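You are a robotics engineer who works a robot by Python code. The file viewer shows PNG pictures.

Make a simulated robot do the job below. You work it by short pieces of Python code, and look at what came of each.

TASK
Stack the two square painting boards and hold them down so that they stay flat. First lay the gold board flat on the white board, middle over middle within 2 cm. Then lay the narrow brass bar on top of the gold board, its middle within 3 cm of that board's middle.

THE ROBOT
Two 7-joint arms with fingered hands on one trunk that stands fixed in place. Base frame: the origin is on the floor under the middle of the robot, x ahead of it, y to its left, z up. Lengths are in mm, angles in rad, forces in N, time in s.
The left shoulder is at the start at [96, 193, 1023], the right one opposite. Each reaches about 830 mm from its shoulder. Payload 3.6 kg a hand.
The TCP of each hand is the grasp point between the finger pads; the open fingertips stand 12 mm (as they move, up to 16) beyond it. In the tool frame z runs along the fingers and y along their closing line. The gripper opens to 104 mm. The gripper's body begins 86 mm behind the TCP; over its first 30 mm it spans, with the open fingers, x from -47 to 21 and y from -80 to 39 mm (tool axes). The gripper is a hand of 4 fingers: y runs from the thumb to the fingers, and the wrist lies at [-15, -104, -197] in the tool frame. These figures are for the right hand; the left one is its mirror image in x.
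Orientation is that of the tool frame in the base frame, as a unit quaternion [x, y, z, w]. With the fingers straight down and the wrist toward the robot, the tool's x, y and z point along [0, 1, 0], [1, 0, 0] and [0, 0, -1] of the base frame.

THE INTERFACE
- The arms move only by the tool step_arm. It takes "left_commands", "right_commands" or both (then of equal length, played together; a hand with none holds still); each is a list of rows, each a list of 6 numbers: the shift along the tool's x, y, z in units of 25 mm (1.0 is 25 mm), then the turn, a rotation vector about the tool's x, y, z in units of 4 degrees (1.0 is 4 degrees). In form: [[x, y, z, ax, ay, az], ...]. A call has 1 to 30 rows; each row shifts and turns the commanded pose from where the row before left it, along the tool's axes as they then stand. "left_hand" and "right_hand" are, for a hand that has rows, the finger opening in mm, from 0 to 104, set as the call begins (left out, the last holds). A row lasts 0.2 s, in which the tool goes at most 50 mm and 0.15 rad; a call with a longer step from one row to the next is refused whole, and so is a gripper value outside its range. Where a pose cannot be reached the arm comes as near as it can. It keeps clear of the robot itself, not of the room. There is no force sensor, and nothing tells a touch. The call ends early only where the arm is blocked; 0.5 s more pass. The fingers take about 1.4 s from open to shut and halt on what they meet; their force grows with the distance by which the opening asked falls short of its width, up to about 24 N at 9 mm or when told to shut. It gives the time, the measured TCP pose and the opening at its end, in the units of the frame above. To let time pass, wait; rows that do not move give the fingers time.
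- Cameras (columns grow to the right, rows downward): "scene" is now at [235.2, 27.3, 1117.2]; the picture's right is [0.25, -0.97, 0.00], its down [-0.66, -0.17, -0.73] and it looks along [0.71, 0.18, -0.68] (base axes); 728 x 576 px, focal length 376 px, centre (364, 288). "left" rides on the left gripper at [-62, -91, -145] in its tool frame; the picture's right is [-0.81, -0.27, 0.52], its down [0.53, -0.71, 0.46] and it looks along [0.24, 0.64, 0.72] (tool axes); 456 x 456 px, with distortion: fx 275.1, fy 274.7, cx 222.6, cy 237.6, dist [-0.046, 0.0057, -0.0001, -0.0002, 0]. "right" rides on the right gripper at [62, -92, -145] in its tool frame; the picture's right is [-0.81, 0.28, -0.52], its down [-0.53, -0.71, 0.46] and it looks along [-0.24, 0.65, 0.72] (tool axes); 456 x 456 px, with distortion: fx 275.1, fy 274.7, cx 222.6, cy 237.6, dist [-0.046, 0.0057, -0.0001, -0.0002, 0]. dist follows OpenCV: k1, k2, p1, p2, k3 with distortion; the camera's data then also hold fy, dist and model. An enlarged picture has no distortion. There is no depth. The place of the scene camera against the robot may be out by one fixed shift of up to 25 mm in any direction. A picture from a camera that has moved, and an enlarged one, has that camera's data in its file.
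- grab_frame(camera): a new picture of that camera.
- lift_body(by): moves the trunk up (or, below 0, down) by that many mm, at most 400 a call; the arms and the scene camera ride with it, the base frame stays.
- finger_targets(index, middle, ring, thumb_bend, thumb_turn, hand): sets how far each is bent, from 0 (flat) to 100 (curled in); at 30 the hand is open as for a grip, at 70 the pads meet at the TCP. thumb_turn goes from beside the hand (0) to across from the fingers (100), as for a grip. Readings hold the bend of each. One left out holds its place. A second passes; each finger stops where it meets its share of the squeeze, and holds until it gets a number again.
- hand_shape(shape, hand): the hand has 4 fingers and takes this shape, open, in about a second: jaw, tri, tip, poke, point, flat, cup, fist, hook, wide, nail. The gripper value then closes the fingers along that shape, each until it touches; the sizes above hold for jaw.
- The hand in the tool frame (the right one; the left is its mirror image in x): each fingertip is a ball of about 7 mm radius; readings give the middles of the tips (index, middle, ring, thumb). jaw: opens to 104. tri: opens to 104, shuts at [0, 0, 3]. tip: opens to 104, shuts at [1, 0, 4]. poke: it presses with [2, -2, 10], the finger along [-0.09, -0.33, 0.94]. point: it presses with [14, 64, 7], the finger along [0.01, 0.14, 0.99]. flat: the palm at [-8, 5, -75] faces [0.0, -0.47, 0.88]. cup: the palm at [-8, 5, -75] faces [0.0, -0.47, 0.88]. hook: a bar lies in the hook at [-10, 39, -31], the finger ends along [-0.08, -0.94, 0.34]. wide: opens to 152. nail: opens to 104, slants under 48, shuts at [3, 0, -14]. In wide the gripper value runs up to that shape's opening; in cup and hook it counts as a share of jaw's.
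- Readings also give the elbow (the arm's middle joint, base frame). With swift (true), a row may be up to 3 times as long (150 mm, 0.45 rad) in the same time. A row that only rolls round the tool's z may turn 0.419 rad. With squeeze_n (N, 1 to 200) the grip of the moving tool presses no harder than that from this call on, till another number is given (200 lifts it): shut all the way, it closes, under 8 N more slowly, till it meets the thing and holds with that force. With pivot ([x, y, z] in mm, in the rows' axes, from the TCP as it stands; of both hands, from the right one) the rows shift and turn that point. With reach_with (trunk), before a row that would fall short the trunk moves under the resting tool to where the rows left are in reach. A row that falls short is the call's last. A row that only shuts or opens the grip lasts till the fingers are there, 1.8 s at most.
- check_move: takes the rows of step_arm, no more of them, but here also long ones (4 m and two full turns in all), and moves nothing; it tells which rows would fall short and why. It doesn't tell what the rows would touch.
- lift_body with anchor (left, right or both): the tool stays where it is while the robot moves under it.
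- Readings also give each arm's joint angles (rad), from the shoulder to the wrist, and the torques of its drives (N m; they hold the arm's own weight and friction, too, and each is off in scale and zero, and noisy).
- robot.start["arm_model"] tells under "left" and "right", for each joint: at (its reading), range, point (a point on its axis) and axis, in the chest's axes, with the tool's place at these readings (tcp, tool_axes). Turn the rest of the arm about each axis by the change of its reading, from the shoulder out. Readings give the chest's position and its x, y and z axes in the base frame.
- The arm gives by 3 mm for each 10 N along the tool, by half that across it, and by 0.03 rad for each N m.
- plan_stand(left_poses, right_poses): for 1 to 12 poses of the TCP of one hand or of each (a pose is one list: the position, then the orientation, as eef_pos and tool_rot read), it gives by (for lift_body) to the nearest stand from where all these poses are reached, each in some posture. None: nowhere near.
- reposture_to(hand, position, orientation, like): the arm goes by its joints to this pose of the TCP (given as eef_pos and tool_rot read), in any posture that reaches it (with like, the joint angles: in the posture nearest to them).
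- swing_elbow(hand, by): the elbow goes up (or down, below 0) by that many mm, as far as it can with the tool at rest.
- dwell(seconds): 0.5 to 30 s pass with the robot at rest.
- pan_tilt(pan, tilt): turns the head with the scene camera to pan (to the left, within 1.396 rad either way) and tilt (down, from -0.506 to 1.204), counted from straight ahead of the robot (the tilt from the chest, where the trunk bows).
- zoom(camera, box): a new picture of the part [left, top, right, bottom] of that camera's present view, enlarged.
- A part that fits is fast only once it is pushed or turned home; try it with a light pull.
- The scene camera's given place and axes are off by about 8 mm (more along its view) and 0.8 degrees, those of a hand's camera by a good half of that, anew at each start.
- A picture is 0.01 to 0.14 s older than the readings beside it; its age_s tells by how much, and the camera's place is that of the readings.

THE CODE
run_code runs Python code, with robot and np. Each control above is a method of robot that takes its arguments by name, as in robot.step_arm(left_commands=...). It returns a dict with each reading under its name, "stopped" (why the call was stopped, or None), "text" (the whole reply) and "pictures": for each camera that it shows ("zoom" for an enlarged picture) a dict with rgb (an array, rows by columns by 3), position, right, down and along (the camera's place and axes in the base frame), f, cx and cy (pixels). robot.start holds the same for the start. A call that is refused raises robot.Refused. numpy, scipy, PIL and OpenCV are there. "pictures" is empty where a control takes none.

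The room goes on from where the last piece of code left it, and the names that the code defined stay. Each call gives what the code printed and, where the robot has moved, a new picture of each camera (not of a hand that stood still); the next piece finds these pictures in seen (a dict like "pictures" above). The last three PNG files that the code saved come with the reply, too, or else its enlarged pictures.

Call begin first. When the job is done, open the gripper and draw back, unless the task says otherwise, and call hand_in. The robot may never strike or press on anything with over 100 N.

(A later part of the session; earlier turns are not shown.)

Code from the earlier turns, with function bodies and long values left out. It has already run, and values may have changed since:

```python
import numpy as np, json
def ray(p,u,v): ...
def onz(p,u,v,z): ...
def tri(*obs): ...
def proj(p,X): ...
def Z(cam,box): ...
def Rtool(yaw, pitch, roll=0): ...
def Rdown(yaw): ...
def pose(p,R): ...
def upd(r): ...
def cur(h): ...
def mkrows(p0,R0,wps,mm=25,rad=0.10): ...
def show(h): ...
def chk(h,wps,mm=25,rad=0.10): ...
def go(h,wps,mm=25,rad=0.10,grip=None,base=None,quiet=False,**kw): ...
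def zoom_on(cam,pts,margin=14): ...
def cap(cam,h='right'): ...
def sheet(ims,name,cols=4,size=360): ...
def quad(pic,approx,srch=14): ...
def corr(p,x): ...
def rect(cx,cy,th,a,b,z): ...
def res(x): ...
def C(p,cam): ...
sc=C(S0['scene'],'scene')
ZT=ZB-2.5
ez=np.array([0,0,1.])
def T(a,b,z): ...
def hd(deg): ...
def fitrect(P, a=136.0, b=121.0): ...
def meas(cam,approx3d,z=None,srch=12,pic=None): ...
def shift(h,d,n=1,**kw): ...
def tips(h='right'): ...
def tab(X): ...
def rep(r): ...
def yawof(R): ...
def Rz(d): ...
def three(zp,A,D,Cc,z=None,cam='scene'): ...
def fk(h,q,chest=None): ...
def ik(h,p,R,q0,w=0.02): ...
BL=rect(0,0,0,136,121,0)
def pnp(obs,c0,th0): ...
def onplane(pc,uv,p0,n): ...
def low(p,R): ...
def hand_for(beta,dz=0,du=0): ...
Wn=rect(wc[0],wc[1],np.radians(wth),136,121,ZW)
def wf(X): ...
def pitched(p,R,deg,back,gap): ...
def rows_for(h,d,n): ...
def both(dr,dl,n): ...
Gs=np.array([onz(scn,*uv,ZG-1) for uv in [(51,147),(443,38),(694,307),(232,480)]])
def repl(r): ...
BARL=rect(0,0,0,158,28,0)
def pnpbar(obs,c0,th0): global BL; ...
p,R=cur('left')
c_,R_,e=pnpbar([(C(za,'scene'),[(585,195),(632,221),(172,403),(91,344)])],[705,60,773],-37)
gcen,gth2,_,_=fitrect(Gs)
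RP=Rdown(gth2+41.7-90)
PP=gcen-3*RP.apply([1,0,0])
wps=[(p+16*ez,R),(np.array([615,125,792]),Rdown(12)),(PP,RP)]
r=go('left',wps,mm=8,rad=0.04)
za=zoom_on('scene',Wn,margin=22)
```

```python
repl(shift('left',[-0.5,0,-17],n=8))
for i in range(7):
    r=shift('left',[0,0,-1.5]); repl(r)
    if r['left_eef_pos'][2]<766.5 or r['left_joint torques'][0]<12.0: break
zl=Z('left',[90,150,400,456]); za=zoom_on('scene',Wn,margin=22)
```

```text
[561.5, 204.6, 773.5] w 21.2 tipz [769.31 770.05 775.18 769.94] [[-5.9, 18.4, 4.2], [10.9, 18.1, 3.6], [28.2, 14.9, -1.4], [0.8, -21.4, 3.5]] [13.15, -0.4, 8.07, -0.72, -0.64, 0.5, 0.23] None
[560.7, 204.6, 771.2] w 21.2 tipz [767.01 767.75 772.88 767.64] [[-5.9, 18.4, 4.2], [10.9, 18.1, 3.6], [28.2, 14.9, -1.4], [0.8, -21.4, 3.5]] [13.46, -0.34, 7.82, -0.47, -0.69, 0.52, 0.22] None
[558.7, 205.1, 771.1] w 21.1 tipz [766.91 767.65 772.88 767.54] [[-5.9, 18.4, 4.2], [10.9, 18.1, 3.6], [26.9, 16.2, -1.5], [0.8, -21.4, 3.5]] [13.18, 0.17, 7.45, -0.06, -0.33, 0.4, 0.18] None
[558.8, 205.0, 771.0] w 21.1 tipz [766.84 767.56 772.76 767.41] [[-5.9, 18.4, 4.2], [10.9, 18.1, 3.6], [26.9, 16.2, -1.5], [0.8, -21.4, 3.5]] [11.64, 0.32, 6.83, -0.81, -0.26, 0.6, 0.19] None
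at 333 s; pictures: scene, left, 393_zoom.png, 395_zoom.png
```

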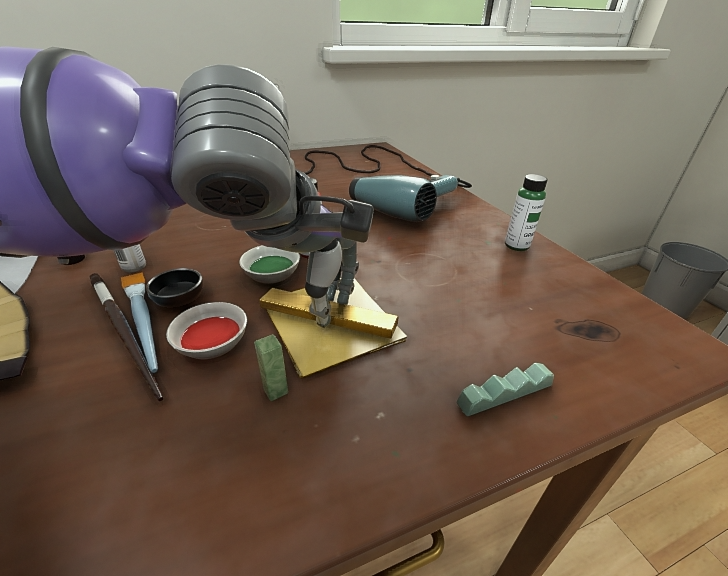

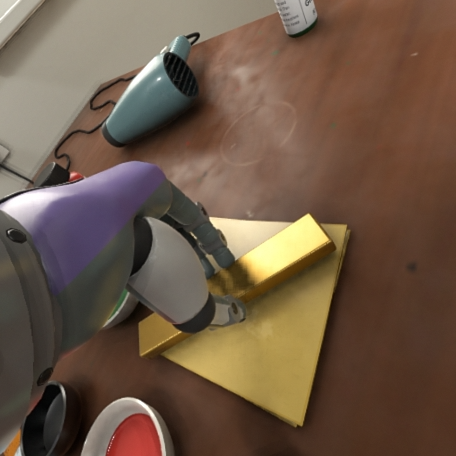

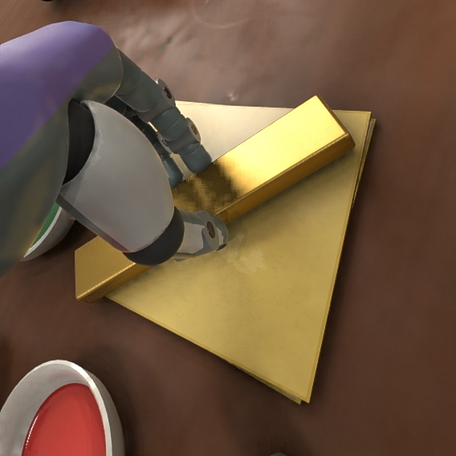

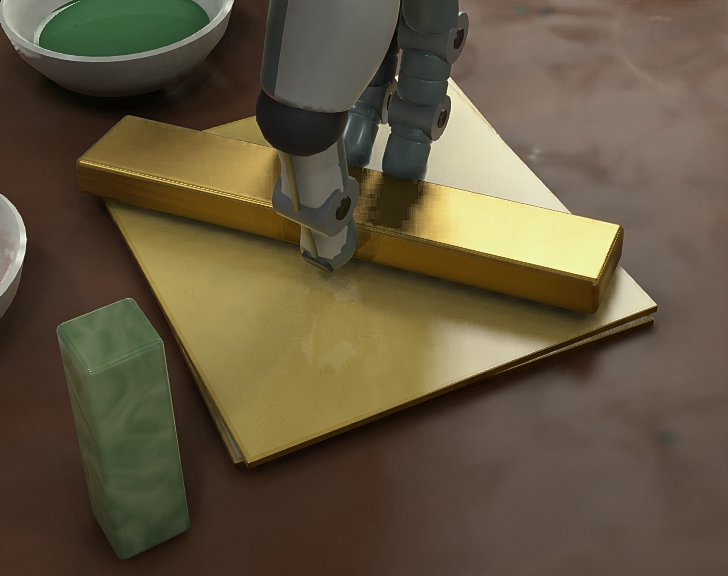

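```python
repl(shift('left',[0,0,1.5],n=3,left_hand=50))
repl(shift('left',[0,0,30],n=4))
r=go('left',[([545,225,900],Rdown(3)),([450,350,950],Rdown(-15))],mm=25,grip=80)
r=upd(robot.dwell(seconds=2))
za=zoom_on('scene',Wn,margin=22); zl=zoom_on('left',Wn,margin=16); zr=zoom_on('right',Wn,margin=16)
```

```text
[558.9, 203.7, 770.1] w 49.5 tipz [766.08 766.13 769.88 766.8 ] [[-7.2, 31.7, 4.0], [11.1, 32.3, 4.0], [27.7, 31.9, 0.3], [-0.6, -33.4, 3.3]] [13.52, -0.69, 7.52, -0.7, -0.6, 0.27, 0.09] None
[559.9, 201.9, 799.2] w 49.5 tipz [795.24 795.26 798.98 795.85] [[-7.2, 31.7, 4.0], [11.1, 32.3, 4.0], [27.7, 31.9, 0.3], [-0.6, -33.4, 3.3]] [12.84, -0.9, 7.21, -1.18, -0.55, 0.31, -0.02] None
left t 339.2 p [451.2 351.1 948.8] y [ 0.97 -0.26 -0.  ] z [-0.  0. -1.] grip 81.0 stopped None
   q [2.655, 1.497, -1.164, 1.99, 1.744, -1.63, 0.29] elbow [160.7, 502.6, 957.1] tq [6.61, -4.39, 5.63, -1.76, -0.26, 0.7, 0.07]
at 341 s; pictures: scene, left, 402_zoom.png, 404_zoom.png, 406_zoom.png
```

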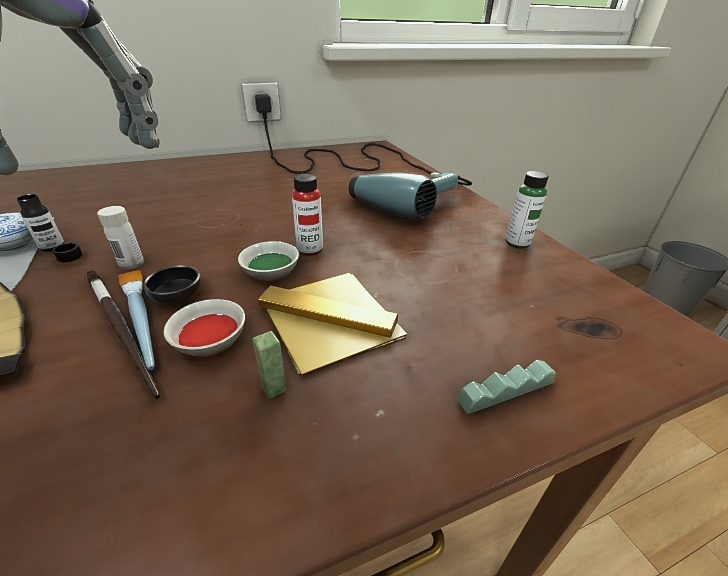

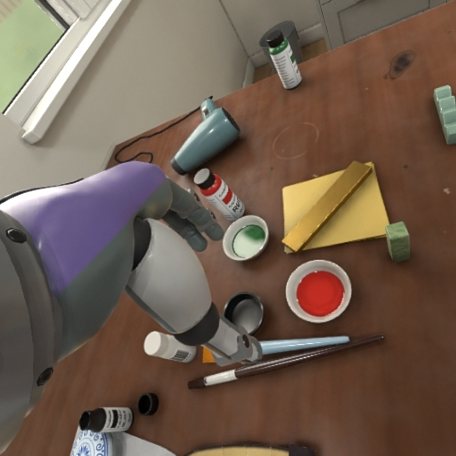

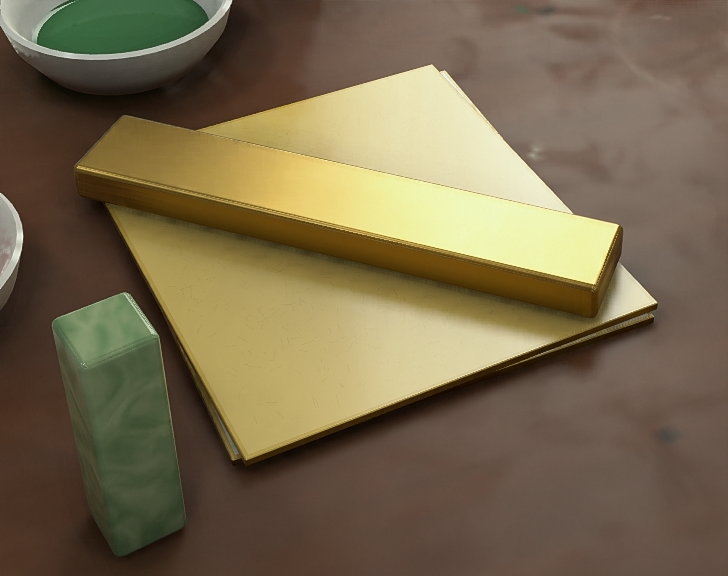

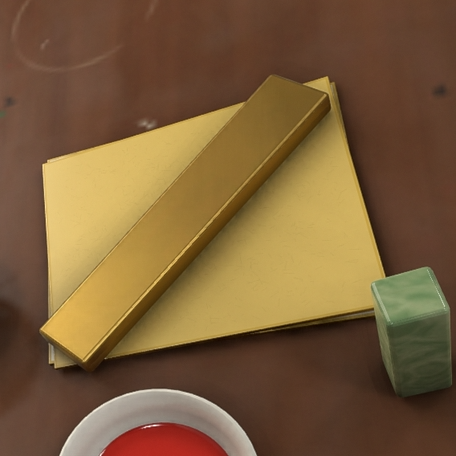

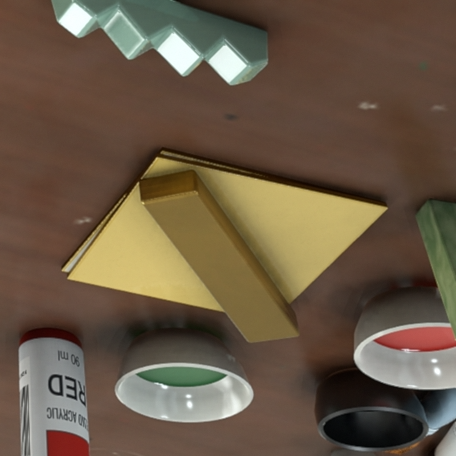

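```python
scn=C(za,'scene'); lc=C(zl,'left')
gB,gC,gD=[onz(scn,*uv,753) for uv in [(433,65),(658,303),(245,461)]]; gm=(gB+gD)/2
wB,wD=[onz(scn,*uv,750.5) for uv in [(446,70),(231,460)]]; wm=(wB+wD)/2
bt_=np.array([onz(scn,*uv,764) for uv in [(123,115),(623,226),(597,288),(75,168)]]); bm=bt_.mean(0)
print('scene: gold',gm,'white',wm,'bar',bm,'gold-white',np.linalg.norm((gm-wm)[:2]),'bar-gold',np.linalg.norm((bm-gm)[:2]))
gl=(onz(lc,56,367,753)+onz(lc,327,77,753))/2; bl=np.array([onz(lc,*uv,764) for uv in [(271,74),(327,94),(84,363),(40,331)]]).mean(0)
print('left: gold',gl,'bar',bl,np.linalg.norm((bl-gl)[:2]))
now=C(robot.grab_frame(camera='scene')['pictures']['scene'],'scene')
for n,a,b in [('seal',(260,369),(275,394)),('rest',(412,365),(464,411)),('gbottle',(457,212),(520,242)),('rbottle',(273,232),(311,248)),('gbowl',(239,257),(270,269)),('rbowl',(196,328),(209,337))]:
    print(n,onz(sc,*a,ZT)[:2],onz(now,*b,ZT)[:2])
r=upd(robot.hand_shape(shape='jaw',hand='right')); show('right')
r=upd(robot.step_arm(left_commands=[[0]*6],left_hand=104)); show('left')
```

```text
scene: gold [559.07 207.48 753.  ] white [560.68 207.91 750.5 ] bar [559.69 211.14 764.  ] gold-white 1.6621561267955602 bar-gold 3.708369688064705
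left: gold [560.4 205.5 753. ] bar [560.24 208.98 764.  ] 3.4814290354715745
seal [442.3  204.96] [442.74 204.22]
rest [496.44  39.73] [494.54  40.58]
gbottle [847.57  21.52] [849.73  19.16]
rbottle [693.59 309.67] [694.33 308.76]
gbowl [617.88 329.89] [619.47 330.81]
rbowl [475.2  309.59] [478.24 312.02]
right t 342.1 p [ 500.1 -309.6  901.6] y [-0.3  -0.17 -0.94] z [ 0.81  0.47 -0.34] grip 62.7 stopped None
   q [2.203, 1.593, -0.976, 2.169, -1.33, 1.407, 0.112] elbow [136.6, -503.3, 947.3] tq [5.85, 0.56, 6.27, -1.09, -0.25, -0.62, -0.04]
left t 347.6 p [451.3 350.9 948.6] y [ 0.97 -0.26 -0.  ] z [-0.    0.01 -1.  ] grip 98.0 stopped None
   q [2.653, 1.497, -1.164, 1.99, 1.744, -1.63, 0.291] elbow [160.7, 502.6, 957.1] tq [7.12, -3.91, 5.6, -1.46, -0.16, 0.75, 0.03]
at 348 s; pictures: scene, right, left
```

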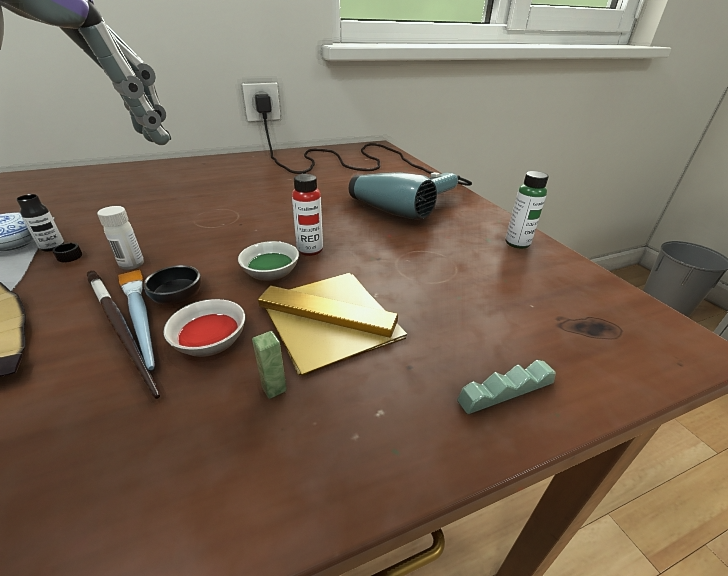

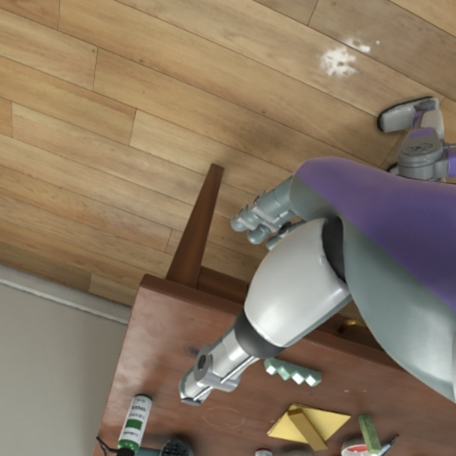

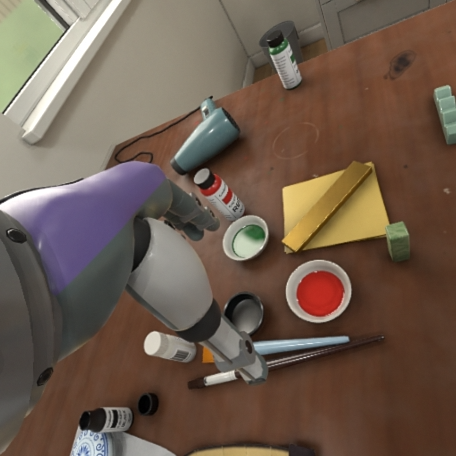

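Request:
hand_in()

```text
Handed in.
```

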